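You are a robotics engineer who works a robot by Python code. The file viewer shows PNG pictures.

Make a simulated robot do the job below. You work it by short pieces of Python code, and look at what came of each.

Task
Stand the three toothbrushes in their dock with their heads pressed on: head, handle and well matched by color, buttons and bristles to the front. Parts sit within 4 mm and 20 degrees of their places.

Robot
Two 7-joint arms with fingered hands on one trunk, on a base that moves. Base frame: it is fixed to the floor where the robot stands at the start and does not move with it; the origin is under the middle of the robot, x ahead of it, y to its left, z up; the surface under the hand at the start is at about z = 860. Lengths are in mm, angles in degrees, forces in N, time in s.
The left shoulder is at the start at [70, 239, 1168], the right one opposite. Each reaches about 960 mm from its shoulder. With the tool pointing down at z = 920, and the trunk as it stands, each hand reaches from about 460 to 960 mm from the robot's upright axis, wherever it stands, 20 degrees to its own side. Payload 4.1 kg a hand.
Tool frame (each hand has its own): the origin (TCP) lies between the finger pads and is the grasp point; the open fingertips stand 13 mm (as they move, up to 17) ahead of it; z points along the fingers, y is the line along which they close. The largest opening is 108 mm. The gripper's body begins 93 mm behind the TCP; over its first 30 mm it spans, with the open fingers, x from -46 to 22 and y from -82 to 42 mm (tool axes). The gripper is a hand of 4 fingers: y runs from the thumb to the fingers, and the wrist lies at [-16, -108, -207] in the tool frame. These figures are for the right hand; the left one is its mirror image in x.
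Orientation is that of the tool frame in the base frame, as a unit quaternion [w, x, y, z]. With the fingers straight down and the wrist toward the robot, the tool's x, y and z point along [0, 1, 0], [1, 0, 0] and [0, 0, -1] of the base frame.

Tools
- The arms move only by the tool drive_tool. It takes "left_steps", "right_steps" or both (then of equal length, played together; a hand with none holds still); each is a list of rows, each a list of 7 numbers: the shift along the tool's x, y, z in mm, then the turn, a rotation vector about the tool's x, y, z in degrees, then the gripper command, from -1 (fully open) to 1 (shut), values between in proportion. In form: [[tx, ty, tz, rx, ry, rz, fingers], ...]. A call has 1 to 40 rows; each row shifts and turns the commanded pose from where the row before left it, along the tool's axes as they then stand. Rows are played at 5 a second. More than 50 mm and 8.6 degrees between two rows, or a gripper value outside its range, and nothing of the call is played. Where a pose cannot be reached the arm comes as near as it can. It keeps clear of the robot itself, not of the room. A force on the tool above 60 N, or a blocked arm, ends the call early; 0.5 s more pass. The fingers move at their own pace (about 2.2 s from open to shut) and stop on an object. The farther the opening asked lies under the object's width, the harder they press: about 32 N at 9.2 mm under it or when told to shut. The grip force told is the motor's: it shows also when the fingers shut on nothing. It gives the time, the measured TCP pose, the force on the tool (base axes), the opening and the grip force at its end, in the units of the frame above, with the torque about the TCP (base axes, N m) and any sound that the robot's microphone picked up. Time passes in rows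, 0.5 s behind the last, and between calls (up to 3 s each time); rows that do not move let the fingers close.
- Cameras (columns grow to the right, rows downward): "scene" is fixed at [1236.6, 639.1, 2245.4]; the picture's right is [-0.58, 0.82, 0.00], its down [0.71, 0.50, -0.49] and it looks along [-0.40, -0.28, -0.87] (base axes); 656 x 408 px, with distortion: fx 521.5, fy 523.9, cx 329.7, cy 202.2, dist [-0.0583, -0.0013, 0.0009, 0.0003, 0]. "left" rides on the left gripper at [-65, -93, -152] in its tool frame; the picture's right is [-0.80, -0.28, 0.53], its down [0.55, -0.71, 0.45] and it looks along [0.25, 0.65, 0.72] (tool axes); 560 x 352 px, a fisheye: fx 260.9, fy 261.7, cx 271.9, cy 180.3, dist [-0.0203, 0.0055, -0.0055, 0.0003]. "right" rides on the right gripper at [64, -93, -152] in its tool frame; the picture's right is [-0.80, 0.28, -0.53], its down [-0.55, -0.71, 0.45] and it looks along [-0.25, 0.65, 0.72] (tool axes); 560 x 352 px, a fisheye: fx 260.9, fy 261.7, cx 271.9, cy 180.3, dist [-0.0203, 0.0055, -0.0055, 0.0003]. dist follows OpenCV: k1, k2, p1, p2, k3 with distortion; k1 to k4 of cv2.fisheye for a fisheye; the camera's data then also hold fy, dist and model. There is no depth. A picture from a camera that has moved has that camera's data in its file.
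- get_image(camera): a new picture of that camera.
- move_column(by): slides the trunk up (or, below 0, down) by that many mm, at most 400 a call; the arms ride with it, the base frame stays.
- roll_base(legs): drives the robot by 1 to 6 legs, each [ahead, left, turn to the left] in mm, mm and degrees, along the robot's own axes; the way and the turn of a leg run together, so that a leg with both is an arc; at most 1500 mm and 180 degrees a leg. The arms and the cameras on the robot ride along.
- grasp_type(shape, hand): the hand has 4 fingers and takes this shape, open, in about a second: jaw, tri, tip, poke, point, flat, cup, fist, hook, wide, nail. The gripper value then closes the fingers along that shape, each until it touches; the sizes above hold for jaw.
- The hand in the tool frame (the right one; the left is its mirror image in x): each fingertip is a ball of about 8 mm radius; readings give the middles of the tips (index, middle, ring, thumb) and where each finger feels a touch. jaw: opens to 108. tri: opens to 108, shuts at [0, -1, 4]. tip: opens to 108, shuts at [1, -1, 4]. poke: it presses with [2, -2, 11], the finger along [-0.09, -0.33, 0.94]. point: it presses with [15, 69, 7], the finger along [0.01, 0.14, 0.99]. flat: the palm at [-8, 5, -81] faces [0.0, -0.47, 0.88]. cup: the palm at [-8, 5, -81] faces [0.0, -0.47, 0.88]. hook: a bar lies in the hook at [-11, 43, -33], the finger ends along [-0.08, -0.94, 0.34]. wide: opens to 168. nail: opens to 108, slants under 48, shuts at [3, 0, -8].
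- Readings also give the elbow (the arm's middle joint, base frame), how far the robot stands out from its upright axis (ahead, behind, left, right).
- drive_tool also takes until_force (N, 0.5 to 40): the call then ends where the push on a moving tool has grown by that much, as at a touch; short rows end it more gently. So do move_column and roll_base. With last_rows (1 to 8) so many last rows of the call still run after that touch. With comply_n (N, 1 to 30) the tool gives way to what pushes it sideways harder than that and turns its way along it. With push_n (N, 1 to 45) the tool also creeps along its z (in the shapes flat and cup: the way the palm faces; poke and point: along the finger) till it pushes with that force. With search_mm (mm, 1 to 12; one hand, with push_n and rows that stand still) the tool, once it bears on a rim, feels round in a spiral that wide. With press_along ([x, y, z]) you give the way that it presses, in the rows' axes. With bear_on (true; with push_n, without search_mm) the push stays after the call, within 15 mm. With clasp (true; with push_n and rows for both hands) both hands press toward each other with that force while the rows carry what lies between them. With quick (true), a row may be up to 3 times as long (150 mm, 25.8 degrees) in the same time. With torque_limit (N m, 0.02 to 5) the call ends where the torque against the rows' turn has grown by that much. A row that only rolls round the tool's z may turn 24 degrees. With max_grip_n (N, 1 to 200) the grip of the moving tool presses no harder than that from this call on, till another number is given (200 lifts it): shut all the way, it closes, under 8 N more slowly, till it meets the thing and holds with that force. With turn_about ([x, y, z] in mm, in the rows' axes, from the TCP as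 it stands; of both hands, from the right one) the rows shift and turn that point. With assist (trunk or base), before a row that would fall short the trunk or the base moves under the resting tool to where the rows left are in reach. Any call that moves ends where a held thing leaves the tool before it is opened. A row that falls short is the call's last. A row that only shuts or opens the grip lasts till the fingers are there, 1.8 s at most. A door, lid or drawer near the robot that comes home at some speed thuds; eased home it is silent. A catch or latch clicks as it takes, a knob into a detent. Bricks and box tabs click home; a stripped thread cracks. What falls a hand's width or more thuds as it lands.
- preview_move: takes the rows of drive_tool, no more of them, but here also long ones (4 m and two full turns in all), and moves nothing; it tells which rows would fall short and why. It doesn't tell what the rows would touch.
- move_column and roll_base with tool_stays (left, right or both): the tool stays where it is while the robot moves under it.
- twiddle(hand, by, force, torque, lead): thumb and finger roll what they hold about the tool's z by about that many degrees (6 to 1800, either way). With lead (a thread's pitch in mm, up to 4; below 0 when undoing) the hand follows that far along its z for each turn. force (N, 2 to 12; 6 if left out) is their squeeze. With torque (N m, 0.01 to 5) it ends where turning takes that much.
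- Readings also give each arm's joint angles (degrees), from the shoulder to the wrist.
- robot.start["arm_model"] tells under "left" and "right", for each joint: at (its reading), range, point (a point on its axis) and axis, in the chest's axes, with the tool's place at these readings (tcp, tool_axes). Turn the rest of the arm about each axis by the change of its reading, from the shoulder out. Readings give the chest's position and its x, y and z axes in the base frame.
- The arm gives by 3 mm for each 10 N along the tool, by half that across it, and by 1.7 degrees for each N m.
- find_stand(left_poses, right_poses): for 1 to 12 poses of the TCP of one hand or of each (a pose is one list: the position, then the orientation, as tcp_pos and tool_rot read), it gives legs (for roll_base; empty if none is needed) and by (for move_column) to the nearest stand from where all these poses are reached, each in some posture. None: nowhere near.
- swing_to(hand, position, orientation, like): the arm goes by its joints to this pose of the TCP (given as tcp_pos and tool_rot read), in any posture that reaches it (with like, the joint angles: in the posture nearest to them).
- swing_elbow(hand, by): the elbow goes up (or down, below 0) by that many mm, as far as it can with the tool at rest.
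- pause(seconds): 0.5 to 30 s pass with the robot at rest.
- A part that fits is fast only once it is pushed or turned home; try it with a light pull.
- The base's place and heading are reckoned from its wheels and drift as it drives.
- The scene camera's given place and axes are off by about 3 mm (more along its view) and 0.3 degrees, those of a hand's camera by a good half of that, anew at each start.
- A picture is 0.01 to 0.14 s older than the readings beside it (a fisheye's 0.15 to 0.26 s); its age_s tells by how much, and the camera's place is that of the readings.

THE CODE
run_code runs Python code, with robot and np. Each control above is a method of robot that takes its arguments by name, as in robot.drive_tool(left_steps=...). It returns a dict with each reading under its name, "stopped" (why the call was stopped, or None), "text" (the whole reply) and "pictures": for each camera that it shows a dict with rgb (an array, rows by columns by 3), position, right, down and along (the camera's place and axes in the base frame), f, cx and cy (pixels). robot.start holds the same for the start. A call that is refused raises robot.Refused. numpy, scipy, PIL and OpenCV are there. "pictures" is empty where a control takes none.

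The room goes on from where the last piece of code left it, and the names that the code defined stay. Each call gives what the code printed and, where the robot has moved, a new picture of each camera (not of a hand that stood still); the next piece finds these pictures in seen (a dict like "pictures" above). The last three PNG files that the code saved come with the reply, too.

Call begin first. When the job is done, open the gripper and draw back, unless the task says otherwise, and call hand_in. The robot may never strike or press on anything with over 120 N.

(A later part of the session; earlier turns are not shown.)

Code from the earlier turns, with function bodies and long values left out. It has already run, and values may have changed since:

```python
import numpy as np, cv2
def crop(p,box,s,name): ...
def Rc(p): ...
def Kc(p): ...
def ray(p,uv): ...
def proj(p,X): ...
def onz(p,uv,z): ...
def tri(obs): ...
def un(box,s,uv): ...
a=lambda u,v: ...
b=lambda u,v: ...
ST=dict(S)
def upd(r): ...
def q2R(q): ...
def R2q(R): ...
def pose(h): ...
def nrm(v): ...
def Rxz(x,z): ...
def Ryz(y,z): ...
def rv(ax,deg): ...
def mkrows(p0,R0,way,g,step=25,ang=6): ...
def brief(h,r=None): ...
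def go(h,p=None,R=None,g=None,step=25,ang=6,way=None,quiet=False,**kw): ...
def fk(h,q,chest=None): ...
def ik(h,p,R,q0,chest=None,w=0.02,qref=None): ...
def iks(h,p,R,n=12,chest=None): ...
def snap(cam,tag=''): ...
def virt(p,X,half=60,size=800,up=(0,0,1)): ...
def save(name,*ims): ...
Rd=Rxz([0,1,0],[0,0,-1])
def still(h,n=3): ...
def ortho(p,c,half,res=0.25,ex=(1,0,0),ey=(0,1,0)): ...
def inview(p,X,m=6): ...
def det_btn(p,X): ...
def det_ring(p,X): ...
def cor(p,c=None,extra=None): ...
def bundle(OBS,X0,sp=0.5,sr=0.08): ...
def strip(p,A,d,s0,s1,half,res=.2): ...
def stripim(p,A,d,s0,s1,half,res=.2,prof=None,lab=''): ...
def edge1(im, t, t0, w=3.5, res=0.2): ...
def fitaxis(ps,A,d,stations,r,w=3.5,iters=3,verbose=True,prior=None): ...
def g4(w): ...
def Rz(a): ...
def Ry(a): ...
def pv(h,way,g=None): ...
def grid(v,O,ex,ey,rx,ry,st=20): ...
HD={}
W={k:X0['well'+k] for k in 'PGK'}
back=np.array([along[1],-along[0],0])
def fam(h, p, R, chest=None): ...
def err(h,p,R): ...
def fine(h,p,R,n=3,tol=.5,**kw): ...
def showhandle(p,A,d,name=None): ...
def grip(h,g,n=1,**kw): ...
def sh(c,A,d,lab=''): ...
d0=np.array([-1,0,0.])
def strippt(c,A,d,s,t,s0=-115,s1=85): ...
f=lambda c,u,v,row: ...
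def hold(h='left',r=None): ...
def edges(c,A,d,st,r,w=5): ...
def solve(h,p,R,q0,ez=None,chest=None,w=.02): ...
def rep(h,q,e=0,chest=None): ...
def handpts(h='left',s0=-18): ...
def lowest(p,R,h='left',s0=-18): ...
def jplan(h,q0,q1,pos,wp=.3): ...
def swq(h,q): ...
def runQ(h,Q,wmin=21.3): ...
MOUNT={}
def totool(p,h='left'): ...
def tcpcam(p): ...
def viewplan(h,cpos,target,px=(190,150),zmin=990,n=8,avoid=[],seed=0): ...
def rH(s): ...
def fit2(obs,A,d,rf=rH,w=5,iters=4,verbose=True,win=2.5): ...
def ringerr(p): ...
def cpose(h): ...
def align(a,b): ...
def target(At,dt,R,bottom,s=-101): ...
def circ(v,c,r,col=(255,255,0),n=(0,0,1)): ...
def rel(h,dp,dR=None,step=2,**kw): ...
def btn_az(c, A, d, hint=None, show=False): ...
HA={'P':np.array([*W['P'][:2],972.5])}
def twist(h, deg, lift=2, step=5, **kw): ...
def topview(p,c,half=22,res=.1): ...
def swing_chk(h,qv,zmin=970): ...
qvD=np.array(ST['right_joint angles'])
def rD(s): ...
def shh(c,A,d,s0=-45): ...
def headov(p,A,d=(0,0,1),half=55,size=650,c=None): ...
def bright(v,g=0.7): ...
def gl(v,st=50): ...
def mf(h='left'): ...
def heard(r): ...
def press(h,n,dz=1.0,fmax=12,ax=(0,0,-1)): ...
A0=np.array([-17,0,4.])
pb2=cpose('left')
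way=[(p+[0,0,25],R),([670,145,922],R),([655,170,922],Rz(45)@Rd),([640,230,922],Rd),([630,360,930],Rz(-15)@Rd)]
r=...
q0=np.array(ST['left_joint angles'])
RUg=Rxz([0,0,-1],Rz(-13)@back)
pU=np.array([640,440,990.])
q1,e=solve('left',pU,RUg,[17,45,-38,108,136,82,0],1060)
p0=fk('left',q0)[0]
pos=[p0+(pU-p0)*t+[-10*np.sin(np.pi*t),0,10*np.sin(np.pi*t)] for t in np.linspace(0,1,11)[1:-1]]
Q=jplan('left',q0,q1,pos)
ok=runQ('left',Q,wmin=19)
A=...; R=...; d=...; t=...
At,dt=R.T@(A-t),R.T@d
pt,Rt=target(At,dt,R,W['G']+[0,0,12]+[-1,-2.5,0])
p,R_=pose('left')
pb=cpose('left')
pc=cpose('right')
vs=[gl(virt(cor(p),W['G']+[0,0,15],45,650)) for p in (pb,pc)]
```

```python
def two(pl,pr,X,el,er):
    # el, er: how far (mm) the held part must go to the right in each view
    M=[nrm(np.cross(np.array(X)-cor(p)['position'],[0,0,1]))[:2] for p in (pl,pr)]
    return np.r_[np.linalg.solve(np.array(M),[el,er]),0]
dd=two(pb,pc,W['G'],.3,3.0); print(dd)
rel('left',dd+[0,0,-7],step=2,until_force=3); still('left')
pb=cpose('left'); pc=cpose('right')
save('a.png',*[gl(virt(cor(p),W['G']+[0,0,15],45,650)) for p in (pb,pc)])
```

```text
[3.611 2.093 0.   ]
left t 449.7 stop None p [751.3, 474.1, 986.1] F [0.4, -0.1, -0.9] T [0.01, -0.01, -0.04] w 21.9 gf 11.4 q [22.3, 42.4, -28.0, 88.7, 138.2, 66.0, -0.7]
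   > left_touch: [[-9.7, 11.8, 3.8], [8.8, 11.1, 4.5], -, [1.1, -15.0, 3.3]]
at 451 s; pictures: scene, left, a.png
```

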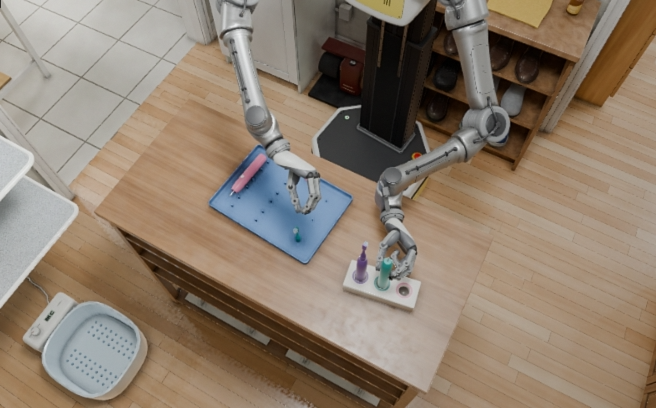

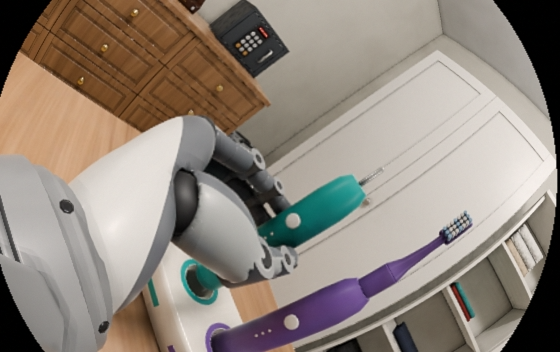

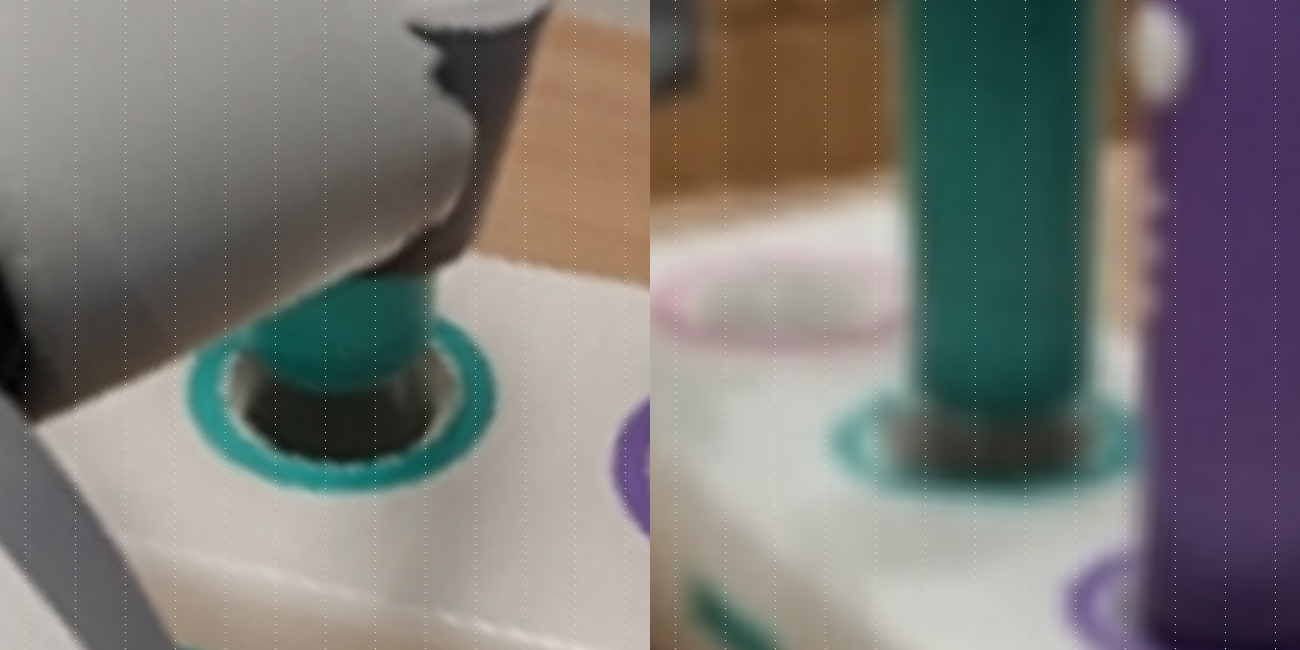

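```python
dd=two(pb,pc,W['G'],.2,-1.2); print(dd)
rel('left',dd+[0,0,-1],quiet=True); still('left',1)
r=rel('left',[0,0,-25],step=2,until_force=3.5); hold()
if not r['stopped']:
    r=rel('left',[0,0,-14],step=1,until_force=3.5)
hold(r=upd(robot.pause(seconds=1))); brief('left')
pb=cpose('left'); pc=cpose('right'); print(pose('left')[0])
save('a.png',*[virt(cor(p),W['G']+[0,0,50],100,650) for p in (pb,pc)])
```

```text
[-1.559 -1.302  0.   ]
left t 455.5 stop None p [747.4, 469.7, 961.9] F [0.1, 0.5, -1.5] T [0.01, -0.03, -0.02] w 21.6 gf 11.6 q [22.1, 40.9, -29.7, 85.7, 135.5, 65.4, 2.6]
   > left_touch: [[-8.8, 11.4, 3.8], [8.2, 12.7, 4.1], -, [0.8, -13.9, 3.3]]
t 455.5 w 21.6 gf 11.6 tips [[-9.3, 17.3, 4.0], [8.5, 16.7, 3.8], [26.5, -4.9, -70.7], [0.8, -21.1, 3.4]] ['left_touch: [[-8.8, 11.4, 3.8], [8.2, 12.7, 4.1], -, [0.8, -13.9, 3.3]]'] [] None
left t 458.0 stop stopped in row 10 (left hand): the force on the tool changed by as much as was asked; the commanded pose now lies on the row's line, as far along as the tool got p [748.1, 470.3, 955.2] F [-0.4, -0.1, -0.8] T [-0.04, 0.01, -0.02] w 21.5 gf 11.9 q [22.1, 40.2, -29.8, 84.4, 134.6, 64.9, 3.5]
   > left_touch: [[-9.2, 12.3, 3.9], [9.5, 11.9, 4.2], -, [0.2, -14.8, 2.8]]
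t 459.0 w 21.5 gf 11.7 tips [[-9.3, 17.3, 4.0], [8.5, 16.7, 3.8], [26.5, -4.9, -70.7], [0.8, -21.1, 3.4]] ['left_touch: [[-8.7, 11.9, 4.2], [9.3, 12.4, 4.2], -, [1.6, -14.9, 3.3]]'] ['left_mean force: [0.0, -0.22, 0.3]'] None
left t 459.0 stop None p [748.0, 470.4, 955.2] F [-0.9, -0.9, 0.1] T [-0.05, -0.01, 0.0] w 21.5 gf 11.7 q [22.1, 40.2, -29.8, 84.4, 134.6, 64.9, 3.5]
   > left_mean force: [0.0, -0.22, 0.3]
   > left_touch: [[-8.7, 11.9, 4.2], [9.3, 12.4, 4.2], -, [1.6, -14.9, 3.3]]
   > right_mean force: [0.23, 0.16, 0.08]
[748.33  469.4   955.819]
at 459 s; pictures: scene, left, a.png
```

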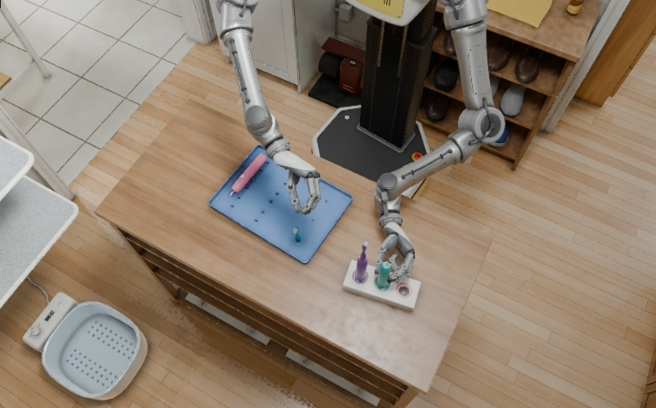

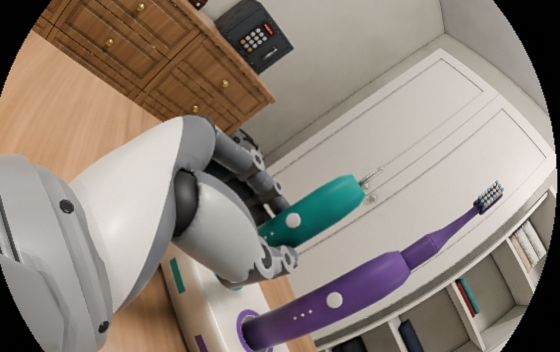

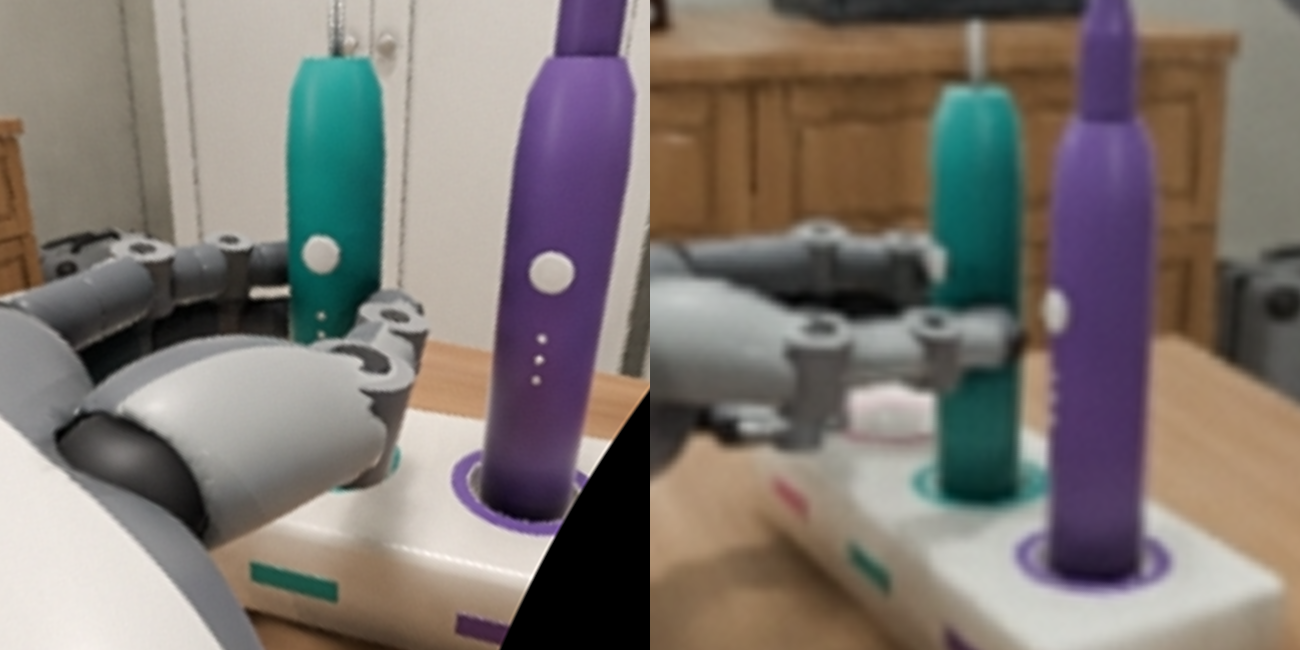

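```python
grip('left',g4(44),3)
p,R=pose('left')
go('left',way=[(p+[0,0,5]-30*R[:,2],R),(p+[0,0,30]-90*R[:,2],R)],step=8,until_force=3); still('left')
pb=cpose('left'); pc=cpose('right')
HA['G']=np.array([*W['G'][:2],972.5]); HA['K']=np.array([*W['K'][:2],972.5])
for k in 'GP':
    A,d=fit2([(cor(pb),[10,20,30]),(cor(pc),[-60,-50,-30,10,20,30])],HA[k],[0,0,1]); print(k,btn_az(cor(pb),A,d,hint=196)[:-1])
save('a.png',virt(cor(pb),W['G']+[0,-30,110],130,900))
qvT=viewplan('right',[620,-190,1050],[760,193,900],zmin=950,n=2)
swing_chk('right',qvT)
cpose('left'); go('left',[620,440,1100],step=20)
q0=np.array(ST['left_joint angles']); ph=np.array([680,270,1060.])
q1,e=solve('left',ph,Rz(10)@Rd,[50,45,-45,100,40,-90,60],1200); rep('left',q1,e)
p0=fk('left',q0)[0]
Q=jplan('left',q0,q1,[p0+(ph-p0)*t+[-20,0,20] for t in (.25,.5,.75)])
```

```text
left t 460.8 stop None p [748.0, 470.7, 954.9] F [0.2, -1.1, -0.2] T [0.02, 0.01, 0.02] w 43.0 gf 0.1 q [22.1, 40.2, -29.8, 84.3, 134.5, 64.8, 3.5]
   > left_mean force: [0.11, -0.15, 0.09]
   > right_mean force: [-0.08, 0.02, -0.01]
[[-10.1, 29.1, 4.3], [9.8, 29.0, 4.6], [27.4, -8.0, -60.0], [1.8, -30.0, 2.7]]
left t 465.1 stop None p [658.1, 466.3, 987.1] F [0.6, 0.9, 0.0] T [0.0, -0.02, 0.0] w 43.0 gf 0.0 q [10.6, 47.3, -27.5, 105.7, 137.2, 73.3, -1.0]
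A [752.4 468.  972.5] d [-0.013 -0.011  1.   ] res [-0.   0.  -0.   0.   0.1 -0.6  0.  -0.   0.1] dw [-3.6 -3.5 -3.  -4.1 -3.8 -2.  -2.6 -3.1 -2.1]
G (np.float64(198.0), np.float64(2.0), 'cam az', 203, 'span', 41)
A [771.4 409.2 972.5] d [-0.006 -0.004  1.   ] res [ 0.  -0.   0.   0.2 -0.2 -0.1  0.2  0.1 -0.1] dw [-1.9 -2.1 -1.1 -3.3 -2.8 -3.   0.6  0.1  0.6]
P (np.float64(190.1), np.float64(1.6), 'cam az', 190, 'span', 41)
1 [  84.   44. -107.   69. -145.  -30. -154.] tcp [ 750.  -56. 1013.] cam [ 620. -190. 1050.] wr [ 659. -241. 1124.] elb [ 447. -385. 1339.] z [ 0.54  0.41 -0.73]
1 [  84.   44. -107.   69. -145.  -30. -154.] tcp [ 750.  -56. 1013.] cam [ 620. -190. 1050.] wr [ 659. -241. 1124.] elb [ 447. -385. 1339.] z [ 0.54  0.41 -0.73]
[[760.0, 218.0, 1071.0], [766.0, 183.0, 1063.0], [770.0, 149.0, 1056.0], [772.0, 114.0, 1048.0], [772.0, 79.0, 1040.0], [769.0, 45.0, 1033.0], [765.0, 10.0, 1026.0], [758.0, -23.0, 1019.0], [750.0, -56.0, 1013.0]]
dt 1.6 dq [-0.  1.  1.  1. -1.  1.  0.] p [748.9, -56.6, 1013.0] w 7.6 [] None
left t 469.4 stop None p [619.7, 439.2, 1101.3] F [-0.1, 0.5, 0.0] T [0.04, 0.0, -0.01] w 43.0 gf 0.2 q [9.6, 54.1, -20.9, 125.9, 147.6, 84.8, -13.5]
   [ 47.  55. -48. 113.  37. -83.  69.] e 0.0 m 31.0 elb [ 332.  503. 1200.] wr [ 571.  267. 1267.]
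[ 636.  394. 1121.] x [ 0.25  0.34 -0.91] z [ 0.83 -0.56  0.01] low 1001 [  6.  68. -27. 119. 121.  44.   7.] elb [ 126.  586. 1168.]
[ 639.  338. 1100.] x [ 0.28  0.59 -0.76] z [ 0.38 -0.8  -0.47] low 1020 [ 14.  75. -30. 113.  93.   3.  28.] elb [ 154.  601. 1224.]
[ 657.  306. 1073.] x [ 0.14  0.87 -0.47] z [ 0.07 -0.48 -0.87] low 1015 [ 30.  70. -35. 113.  65. -39.  49.] elb [ 228.  579. 1224.]
[ 680.  270. 1060.] x [-0.17  0.98  0.  ] z [-0.  0. -1.] low 1032 [ 47.  55. -48. 113.  37. -83.  69.] elb [ 332.  503. 1200.]
at 469 s; pictures: scene, right, left, a.png
```

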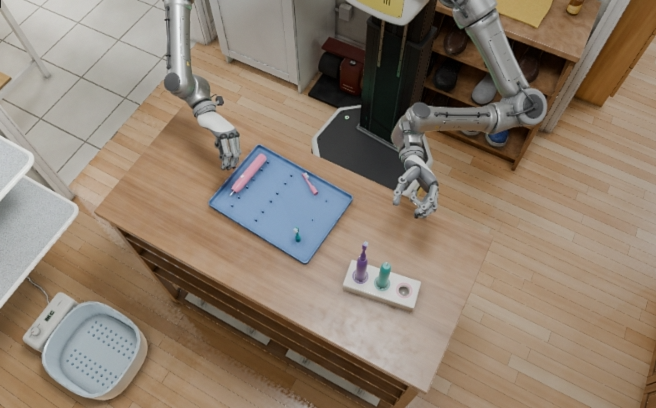

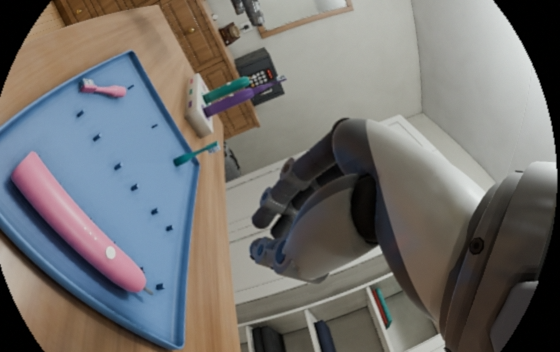

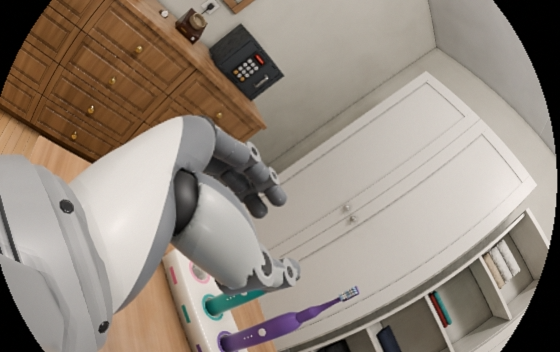

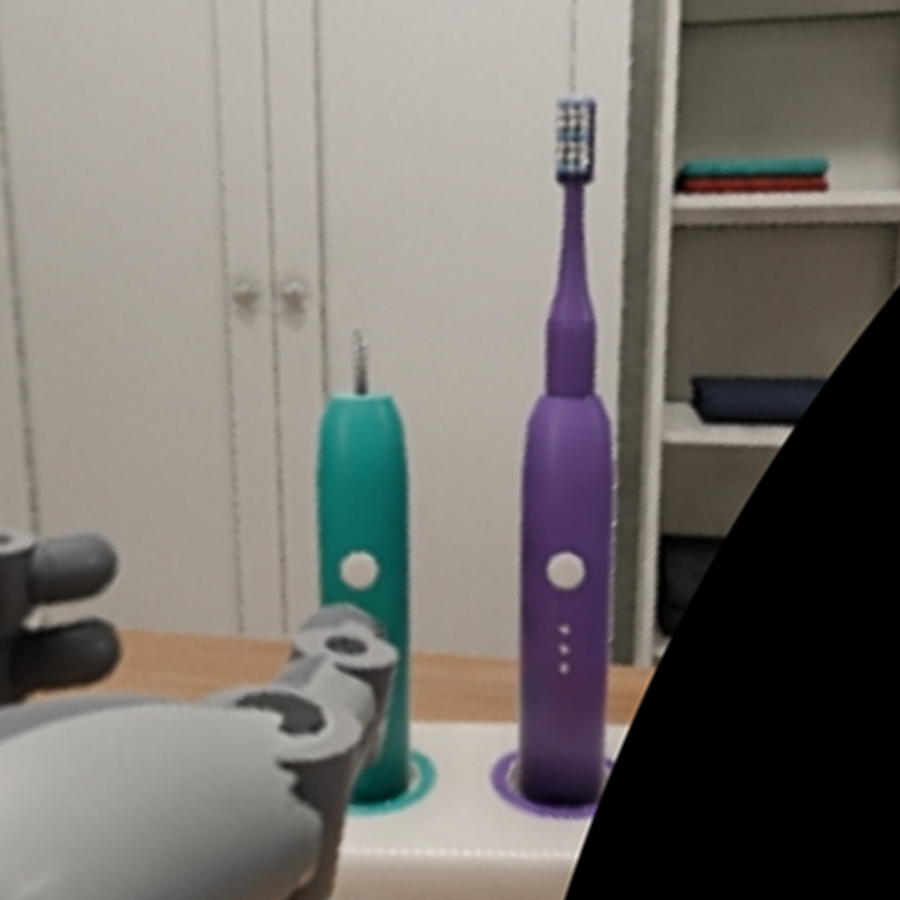

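```python
for q in Q: swq('left',q)
Rh=Rz(50)@Rd; Ah=np.array([*HD['G'][0][:2],863.5])
cpose('left')
go('left',way=[(Ah+[0,0,150],Rz(40)@Rd),(Ah+[0,0,105],Rh)],g=g4(44),step=15); still('left',2)
pa=cpose('left'); print(err('left',Ah+[0,0,105],Rh))
go('left',Ah+[0,0,45],Rh,step=6,until_force=2.5); still('left',2)
pb=cpose('left'); pc=cpose('right'); print(err('left',Ah+[0,0,45],Rh))
def toolov(p,zb,half=30,x=0,y=-1):
    v=bright(virt(totool(p),[0,0,zb-18],half,650,up=(0,0,-1)))
    for z,r_ in [(zb,7),(zb-22,7)]: circ(v,[x,y,z],r_)
    return v
save('a.png',toolov(pb,pose('left')[0][2]-863.5),bright(virt(cor(pc),Ah+[0,0,50],60,650)))
```

```text
dt 1.4 dq [-1.  0.  1.  1.  1.  0. -1.] p [635.5, 394.0, 1122.4] w 43.0 [] None
dt 2.0 dq [ 1.  2. -1.  1.  6.  1. -4.] p [637.8, 339.5, 1097.9] w 43.0 [] None
dt 1.5 dq [ 0.  1. -1.  1. -0.  1.  1.] p [656.6, 307.2, 1071.9] w 43.0 [] None
dt 1.6 dq [-1. -1.  2.  1. -1. -2. -0.] p [680.3, 270.8, 1058.7] w 43.0 [] None
left t 479.1 stop None p [770.9, 196.8, 968.7] F [0.2, -0.5, 1.0] T [-0.01, -0.02, 0.0] w 43.0 gf 0.0 q [55.5, 26.6, -54.5, 75.6, 22.5, -97.3, 97.9]
(array([ 1. ,  0.1, -1.7]), array([-0.01, -0.11, -0.07]))
left t 482.5 stop None p [772.5, 195.9, 907.2] F [0.0, -0.2, 0.3] T [0.01, 0.0, -0.05] w 43.0 gf 0.0 q [53.6, 24.0, -58.1, 68.4, 21.2, -90.3, 100.3]
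(array([-2.3,  1.4,  1.7]), array([ 0.01,  0.08, -0.09]))
at 483 s; pictures: scene, left, a.png
```

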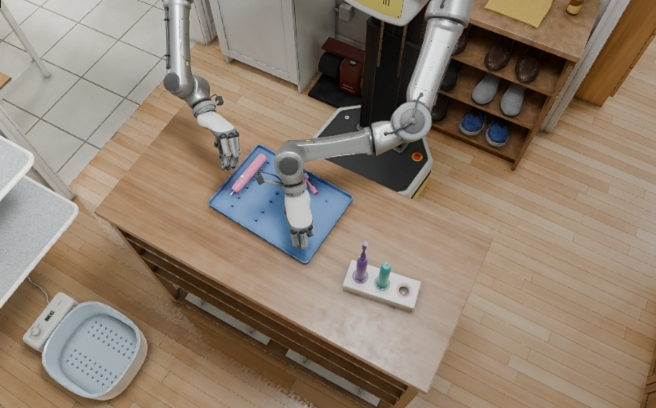

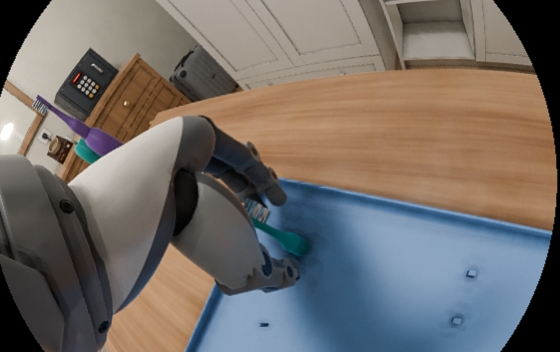

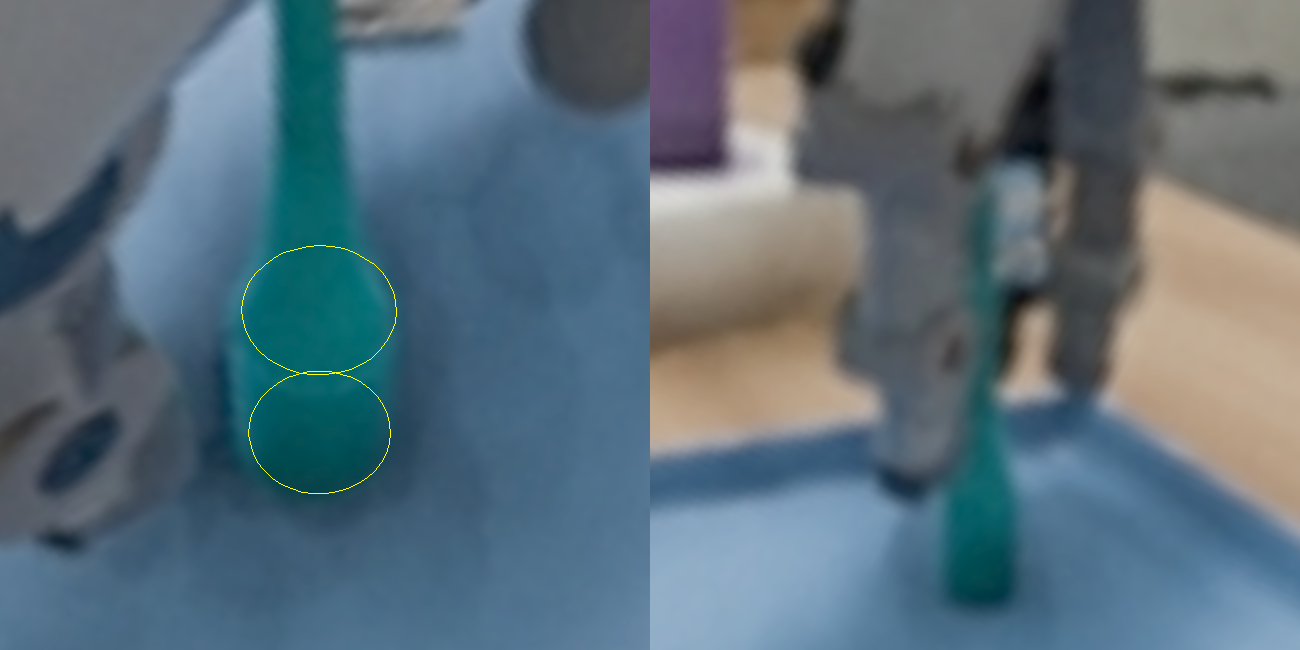

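```python
def camdirs(h='left'):
    p,R=pose(h); f=nrm((R@(-MOUNT[h][0]))*[1,1,0]); return np.cross(f,[0,0,1]),f   # right, away
rgt,away=camdirs()
rel('left',-.6*rgt-.7*away+[0,0,-25.5],step=4,until_force=2.5,g=g4(36)); still('left',2)
pa=cpose('left'); print(pose('left')[0]); va=toolov(pa,18)
grip('left',1.0,4,max_grip_n=7); hold(r=upd(robot.pause(seconds=1.5)))
rel('left',[0,0,32],step=3); still('left'); hold()
pb=cpose('left'); pc=cpose('right')
save('a.png',va,toolov(pb,18))
```

```text
left t 484.9 stop None p [772.2, 196.5, 880.6] F [0.5, -0.1, -0.3] T [0.02, 0.04, -0.04] w 34.6 gf 0.0 q [52.6, 22.6, -59.0, 64.9, 20.1, -87.1, 100.8]
[770.263 195.506 882.019]
left t 488.1 stop None p [773.1, 194.9, 880.7] F [-0.3, -1.5, 0.0] T [-0.01, 0.0, 0.01] w 7.9 gf 5.0 q [52.6, 22.5, -59.0, 65.0, 20.0, -87.2, 100.8]
   > left_mean force: [-0.13, -0.45, 0.13]
   > left_touch: [[-4.7, 4.9, 4.8], [6.3, 5.7, 4.4], -, [1.9, -7.0, 3.1]]
   > right_mean force: [0.08, 0.16, 0.16]
[[-8.3, 9.5, 3.9], [10.3, 10.3, 4.2], [26.3, -6.5, -67.9], [0.0, -14.6, 3.6]]
t 489.6 w 7.8 gf 4.5 tips [[-9.9, 8.5, 3.8], [10.3, 10.3, 4.2], [26.7, -5.2, -68.8], [0.0, -14.6, 3.6]] ['left_touch: [[-5.0, 4.5, 4.3], [6.6, 6.4, 4.0], -, [2.2, -7.1, 2.8]]'] ['left_mean force: [-0.5, -1.03, -0.17]'] None
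left t 492.3 stop None p [770.7, 195.7, 913.2] F [-0.2, 0.6, -0.6] T [-0.03, 0.01, 0.02] w 6.4 gf 6.9 q [53.3, 24.1, -56.9, 69.5, 20.5, -91.4, 99.7]
   > left_touch: [[-4.5, 4.3, 4.8], [5.4, 6.1, 4.0], -, [0.2, -7.3, 2.5]]
t 493.4 w 6.5 gf 6.9 tips [[-9.9, 7.5, 3.6], [10.3, 10.3, 4.2], [26.1, -4.4, -70.6], [0.6, -13.2, 2.9]] ['left_touch: [[-5.9, 5.1, 4.4], [4.9, 6.2, 3.5], -, [0.6, -7.0, 3.3]]'] ['left_mean force: [0.36, 0.04, 0.0]'] None
at 493 s; pictures: scene, left, a.png
```

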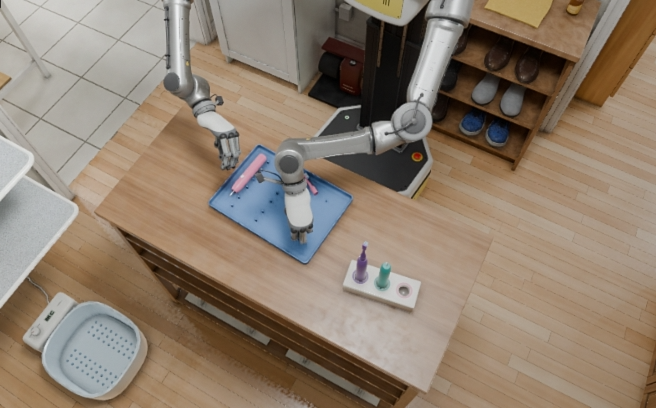

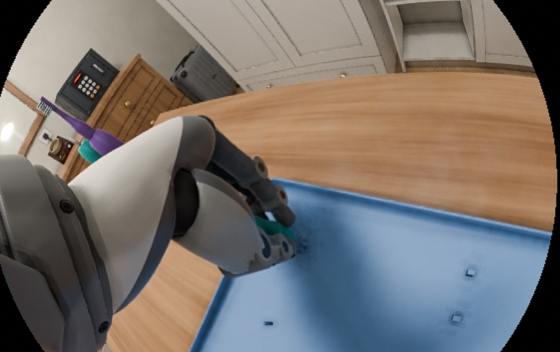

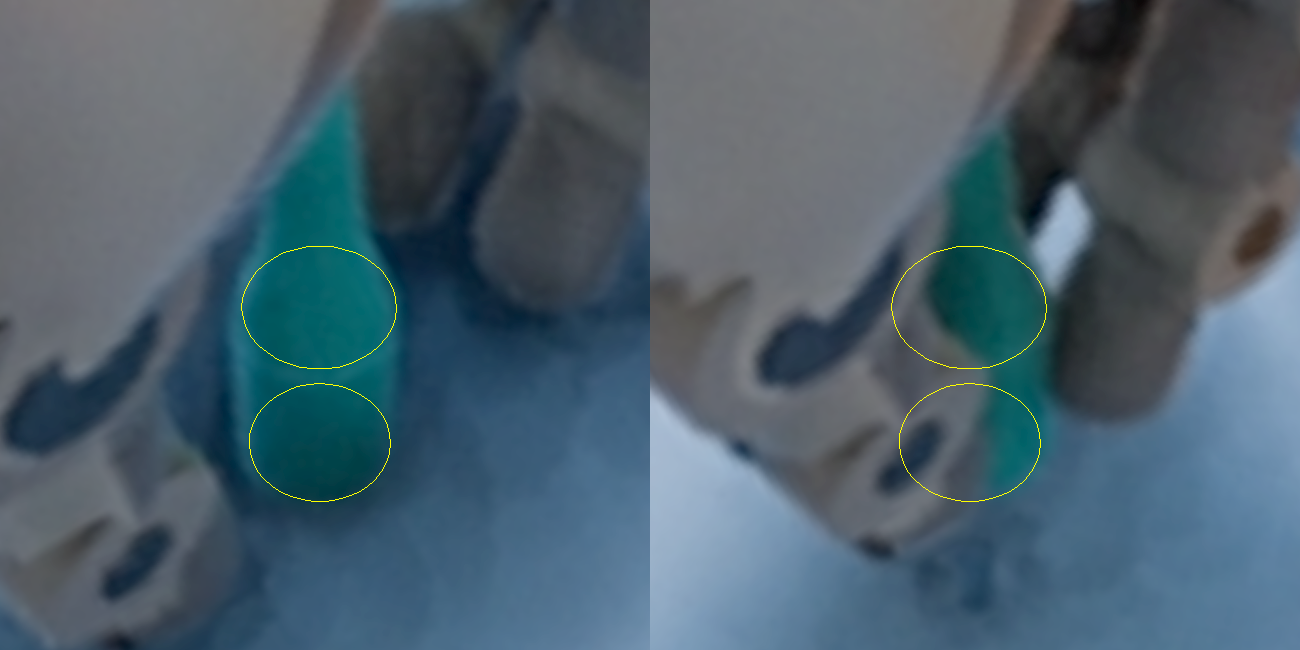

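```python
peg=np.array([*HD['P'][0][:2],863.5]); Rh=Rz(-50)@Rd
r=go('left',way=[([730,194,915],Rd),(peg+[0,0,40],Rh)],step=10,ang=5); still('left'); hold()
pb=cpose('left'); pc=cpose('right'); print(err('left',peg+[0,0,40],Rh))
save('a.png',gl(bright(virt(cor(pb),peg+[0,0,15],26,650))),gl(bright(virt(cor(pc),peg+[0,0,15],26,650))))
save('b.png',bright(virt(cor(pc),peg+[0,0,55],75,750)))
```

```text
left t 498.9 stop None p [695.9, 193.9, 903.1] F [-0.1, 0.2, -0.4] T [0.03, 0.02, 0.02] w 6.4 gf 7.1 q [55.8, 52.6, -74.0, 92.6, 70.1, -35.1, 3.7]
   > left_touch: [[-5.8, 5.3, 4.4], [4.6, 6.6, 3.9], -, [0.8, -7.0, 3.2]]
t 500.0 w 7.1 gf 7.8 tips [[-9.9, 7.5, 3.6], [9.6, 10.2, 3.9], [26.1, -4.4, -70.6], [0.6, -13.2, 2.9]] ['left_touch: [[-5.5, 5.2, 3.5], [4.7, 7.3, 4.6], -, [1.9, -6.0, 3.1]]'] ['left_mean force: [0.17, -0.01, 0.05]'] None
(array([ 0.5, -1.9,  1.3]), array([0.12, 0.27, 0.16]))
at 500 s; pictures: scene, left, a.png, b.png
```

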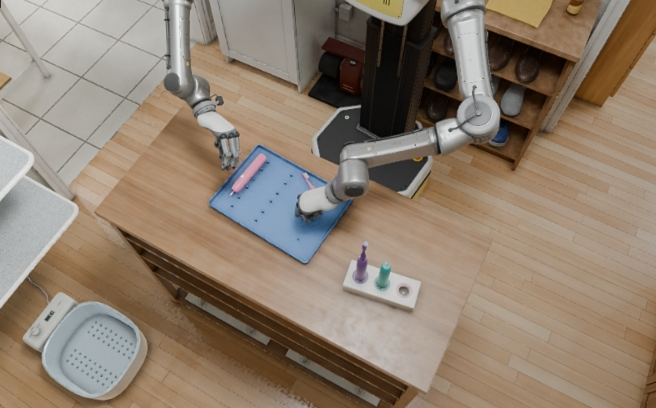

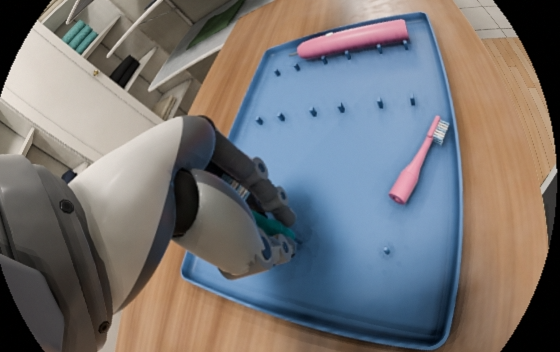

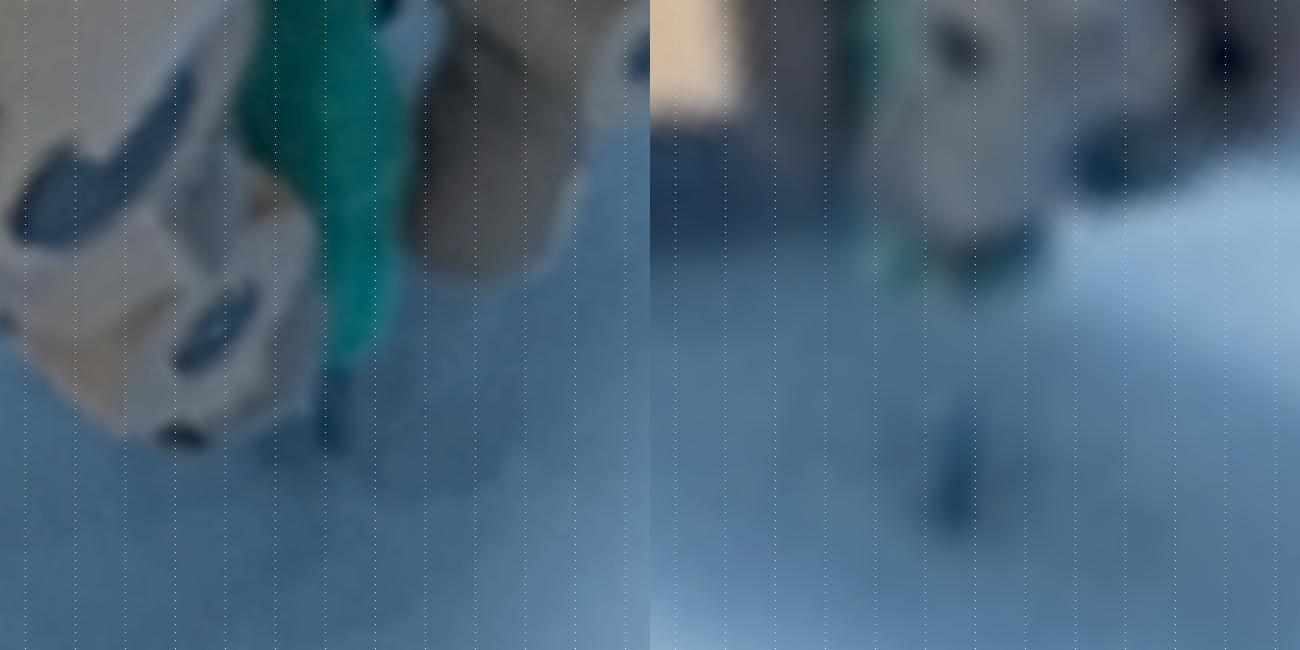

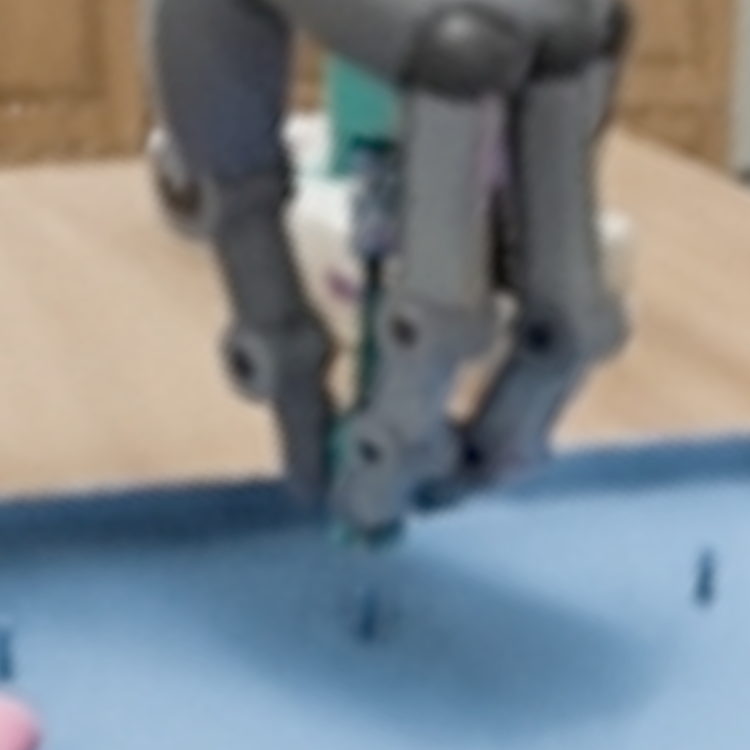

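```python
dd=two(pb,pc,peg,1.7,.4); print(dd)
rel('left',dd+[0,0,-5],quiet=True); still('left',2)
r=rel('left',[0,0,-22],step=1.5,until_force=2.8); hold(r=upd(robot.pause(seconds=1)))
pb=cpose('left'); pc=cpose('right'); print(pose('left')[0])
save('a.png',toolov(pb,18),bright(virt(cor(pc),peg+[0,0,45],65,650)))
```

```text
[ 0.043 -1.784  0.   ]
left t 505.2 stop stopped in row 14 (left hand): the force on the tool changed by as much as was asked; the commanded pose now lies on the row's line, as far along as the tool got p [696.2, 191.7, 880.8] F [-0.6, 0.3, 0.9] T [0.02, 0.02, -0.01] w 6.9 gf 7.2 q [54.4, 50.6, -74.3, 90.1, 69.2, -33.8, 2.7]
   > left_touch: [[-6.0, 3.9, 4.5], [5.4, 6.1, 4.2], -, [0.4, -6.9, 2.7]]
t 506.2 w 6.1 gf 6.8 tips [[-9.8, 7.7, 3.7], [8.9, 9.7, 4.1], [26.1, -4.4, -70.6], [-0.7, -12.9, 2.7]] ['left_touch: [[-6.0, 3.5, 3.1], [5.0, 6.1, 4.3], -, [0.1, -6.3, 3.2]]'] ['left_mean force: [0.25, 0.05, 0.86]'] None
[695.667 191.487 881.582]
at 506 s; pictures: scene, left, a.png
```

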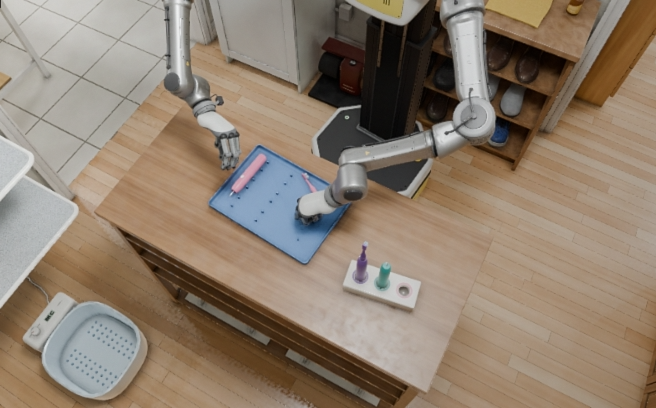

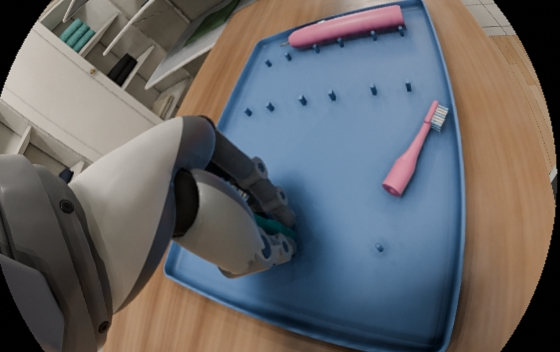

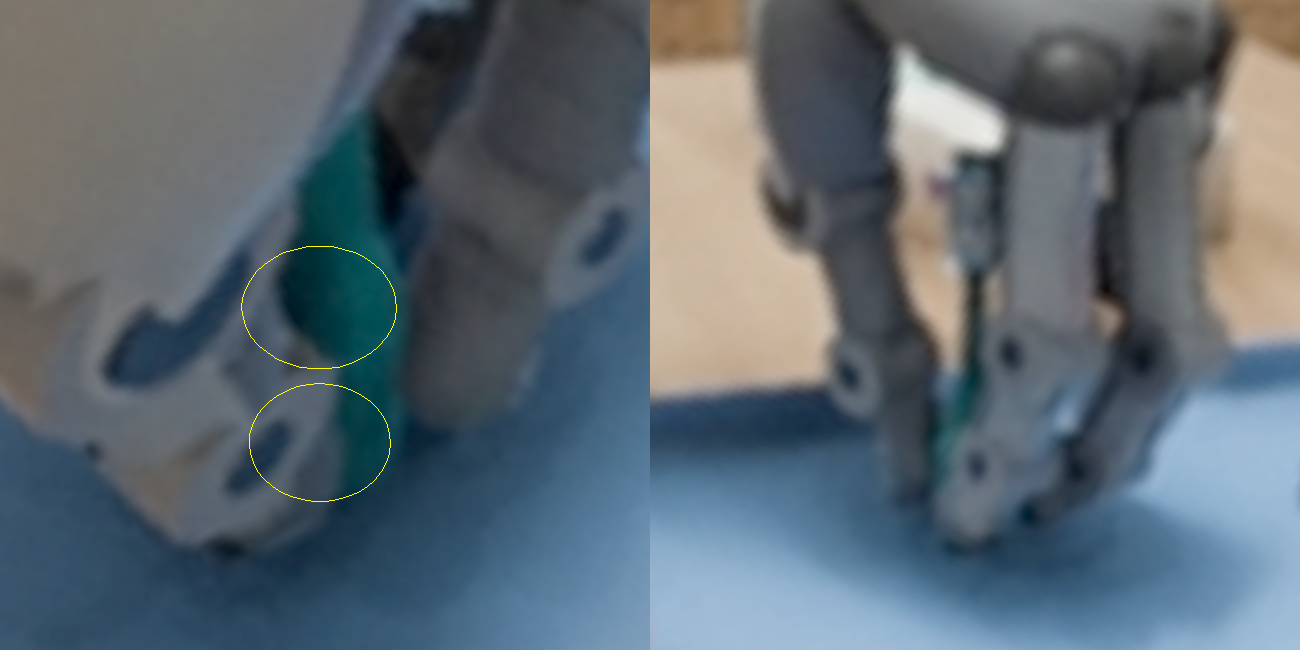

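```python
grip('left',g4(46),3)
rel('left',[0,0,92],step=8,until_force=3,quiet=True); still('left',2); pa=cpose('left')
Rh=Rz(42)@Rd
go('left',peg+[0,0,108],Rh,ang=7); still('left',2); pb=cpose('left'); print(err('left',peg+[0,0,108],Rh))
save('a.png',*[topview(p,[*peg[:2],946],res=.07) for p in (pa,pb)])
```

```text
left t 508.2 stop None p [696.1, 191.5, 880.5] F [0.4, -0.2, -0.3] T [0.02, 0.01, 0.01] w 46.4 gf 0.0 q [54.4, 50.6, -74.3, 90.1, 69.2, -33.8, 2.8]
   > left_mean force: [0.14, 0.2, 0.12]
   > right_mean force: [-0.37, -0.08, 0.07]
[[-10.1, 30.0, 3.2], [8.6, 29.9, 4.4], [27.3, -8.2, -61.0], [2.7, -31.4, 3.6]]
left t 516.6 stop None p [694.0, 194.0, 972.0] F [-0.2, 0.2, -0.4] T [-0.02, -0.03, 0.02] w 46.4 gf 0.1 q [52.1, 37.1, -61.2, 98.9, 26.8, -101.1, 103.6]
(array([ 2.2,  0.8, -0.3]), array([-0.2 ,  0.13,  0.34]))
at 517 s; pictures: scene, left, a.png
```

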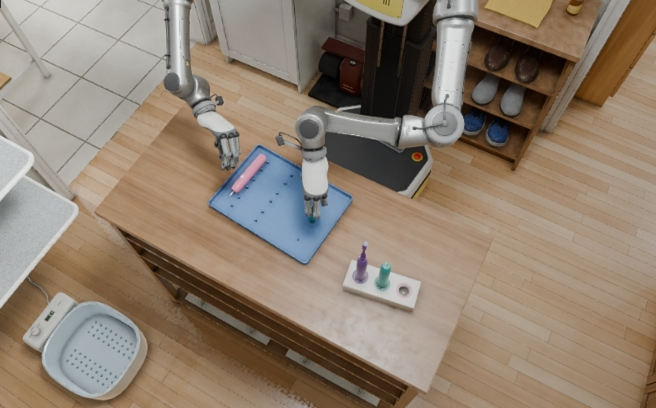

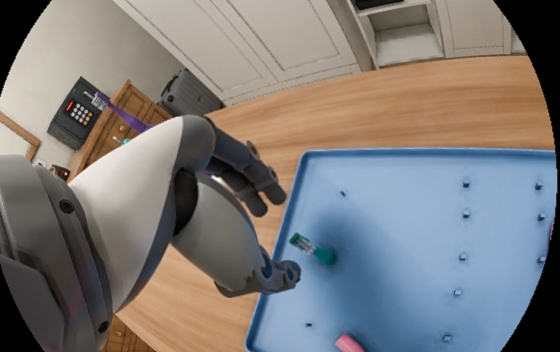

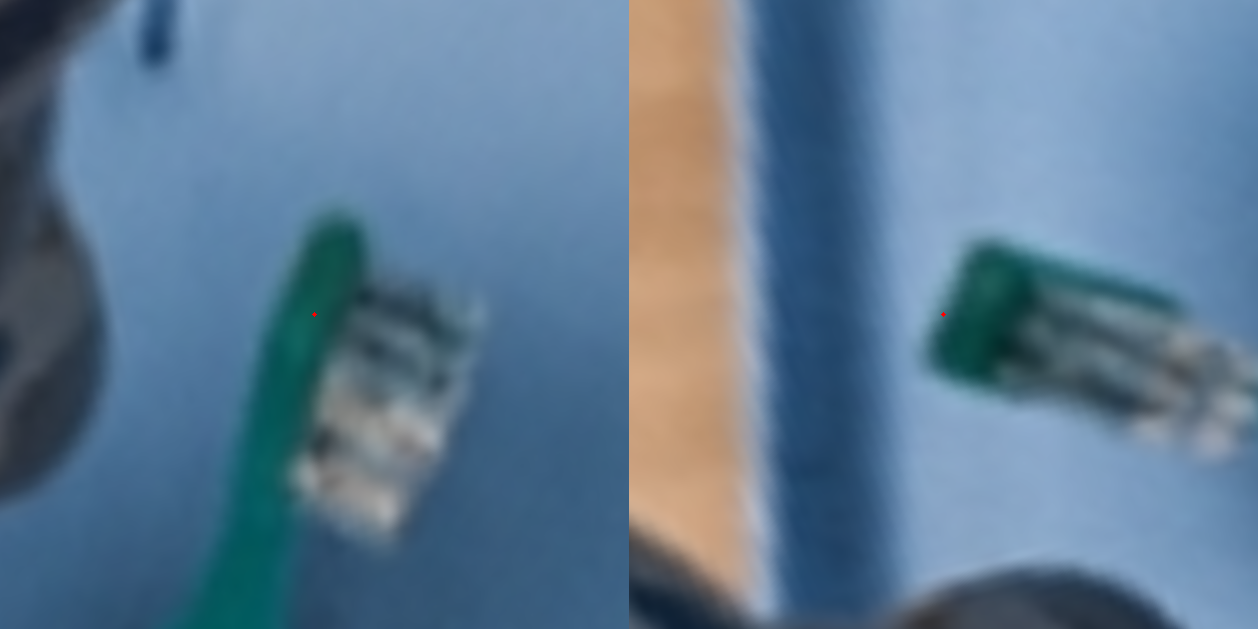

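```python
Rh=Rz(20)@Rd
go('left',peg+[0,0,108],Rh,ang=7,quiet=True); still('left',1); cpose('left')
go('left',peg+[0,0,45],Rh,step=6,until_force=3); still('left',2)
pb=cpose('left'); print(err('left',peg+[0,0,45],Rh))
save('a.png',toolov(pb,pose('left')[0][2]-863.5))
```

```text
left t 521.6 stop None p [695.5, 192.6, 909.0] F [0.8, 0.9, 0.4] T [0.01, 0.01, 0.01] w 46.4 gf 0.1 q [47.9, 41.0, -66.4, 97.2, 23.1, -79.1, 89.1]
(array([0.6, 0.1, 0.4]), array([ 0.17, -0.39,  0.09]))
at 522 s; pictures: scene, left, a.png
```

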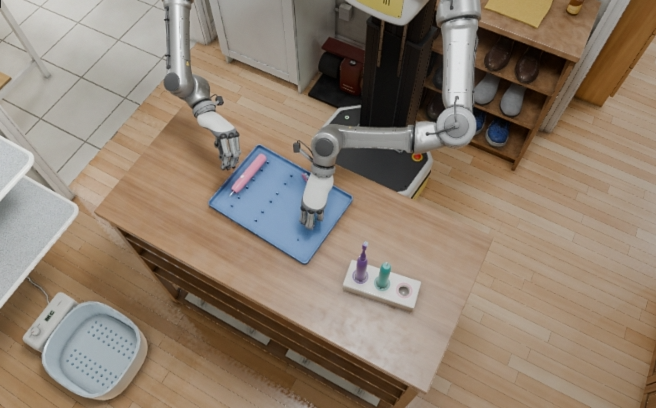

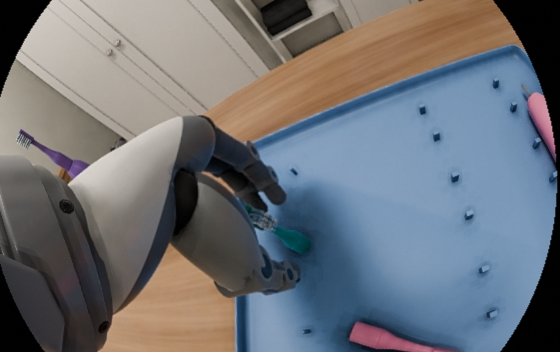

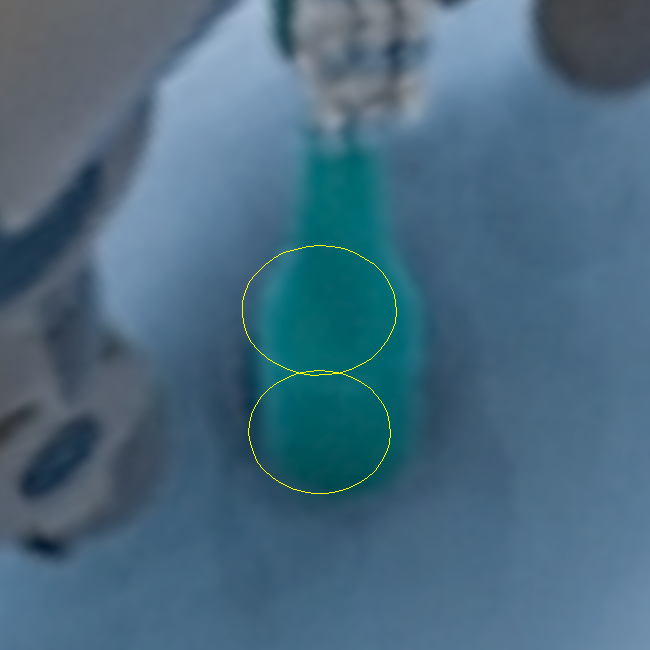

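```python
rgt,away=camdirs()
rel('left',1.6*rgt-.7*away+[0,0,-26.5],step=4,until_force=3,g=g4(36)); still('left',2)
pa=cpose('left'); pca=cpose('right'); print(pose('left')[0]); va=toolov(pa,18)
grip('left',1.0,4,max_grip_n=7); hold(r=upd(robot.pause(seconds=1.5)))
rel('left',[0,0,32],step=3); still('left'); hold()
pb=cpose('left'); pc=cpose('right')
save('a.png',va,toolov(pb,18))
save('b.png',gl(bright(virt(cor(pca),peg+[0,0,65],26,650))),gl(bright(virt(cor(pc),peg+[0,0,97],26,650))))
```

```text
left t 524.0 stop None p [697.3, 192.0, 881.2] F [0.6, -0.3, 0.6] T [-0.06, 0.01, 0.01] w 37.7 gf 0.0 q [46.3, 39.4, -67.3, 93.9, 20.9, -76.4, 89.3]
[694.132 190.765 882.273]
left t 527.4 stop None p [697.7, 191.9, 881.5] F [1.5, 0.6, 0.4] T [-0.01, 0.0, 0.0] w 4.6 gf 4.5 q [46.3, 39.4, -67.3, 93.9, 20.8, -76.4, 89.4]
   > left_mean force: [0.44, 0.01, 0.1]
   > left_touch: [[-5.9, 2.7, 5.4], [5.4, 5.8, 4.5], -, [1.5, -8.1, 2.9]]
   > right_mean force: [-0.03, -0.06, -0.14]
[[-10.1, 7.2, 5.4], [9.9, 8.6, 3.8], [27.2, -5.3, -68.8], [-0.5, -13.6, 3.1]]
t 528.9 w 5.0 gf 4.6 tips [[-10.1, 7.2, 5.4], [9.9, 8.6, 3.8], [27.5, -4.8, -69.1], [-0.5, -13.6, 3.1]] ['left_touch: [[-5.7, 3.5, 4.0], [6.0, 5.3, 4.2], -, [0.4, -8.1, 3.2]]'] ['left_mean force: [0.78, 0.02, -0.1]'] None
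left t 531.6 stop None p [696.7, 193.1, 914.0] F [0.2, 0.1, -1.2] T [-0.01, -0.05, -0.01] w 5.1 gf 4.7 q [48.3, 41.3, -66.3, 97.7, 23.5, -79.5, 89.1]
   > left_touch: [[-6.4, 3.2, 3.9], [5.8, 5.2, 4.2], -, [-0.3, -8.2, 3.5]]
t 532.7 w 5.1 gf 5.0 tips [[-10.1, 7.2, 5.4], [9.9, 8.6, 3.8], [27.5, -4.8, -69.1], [-0.5, -13.6, 3.1]] ['left_touch: [[-5.7, 2.6, 3.7], [5.2, 5.0, 4.7], -, [-1.0, -8.0, 3.5]]'] ['left_mean force: [-0.25, 0.22, -0.04]'] None
at 533 s; pictures: scene, left, a.png, b.png
```

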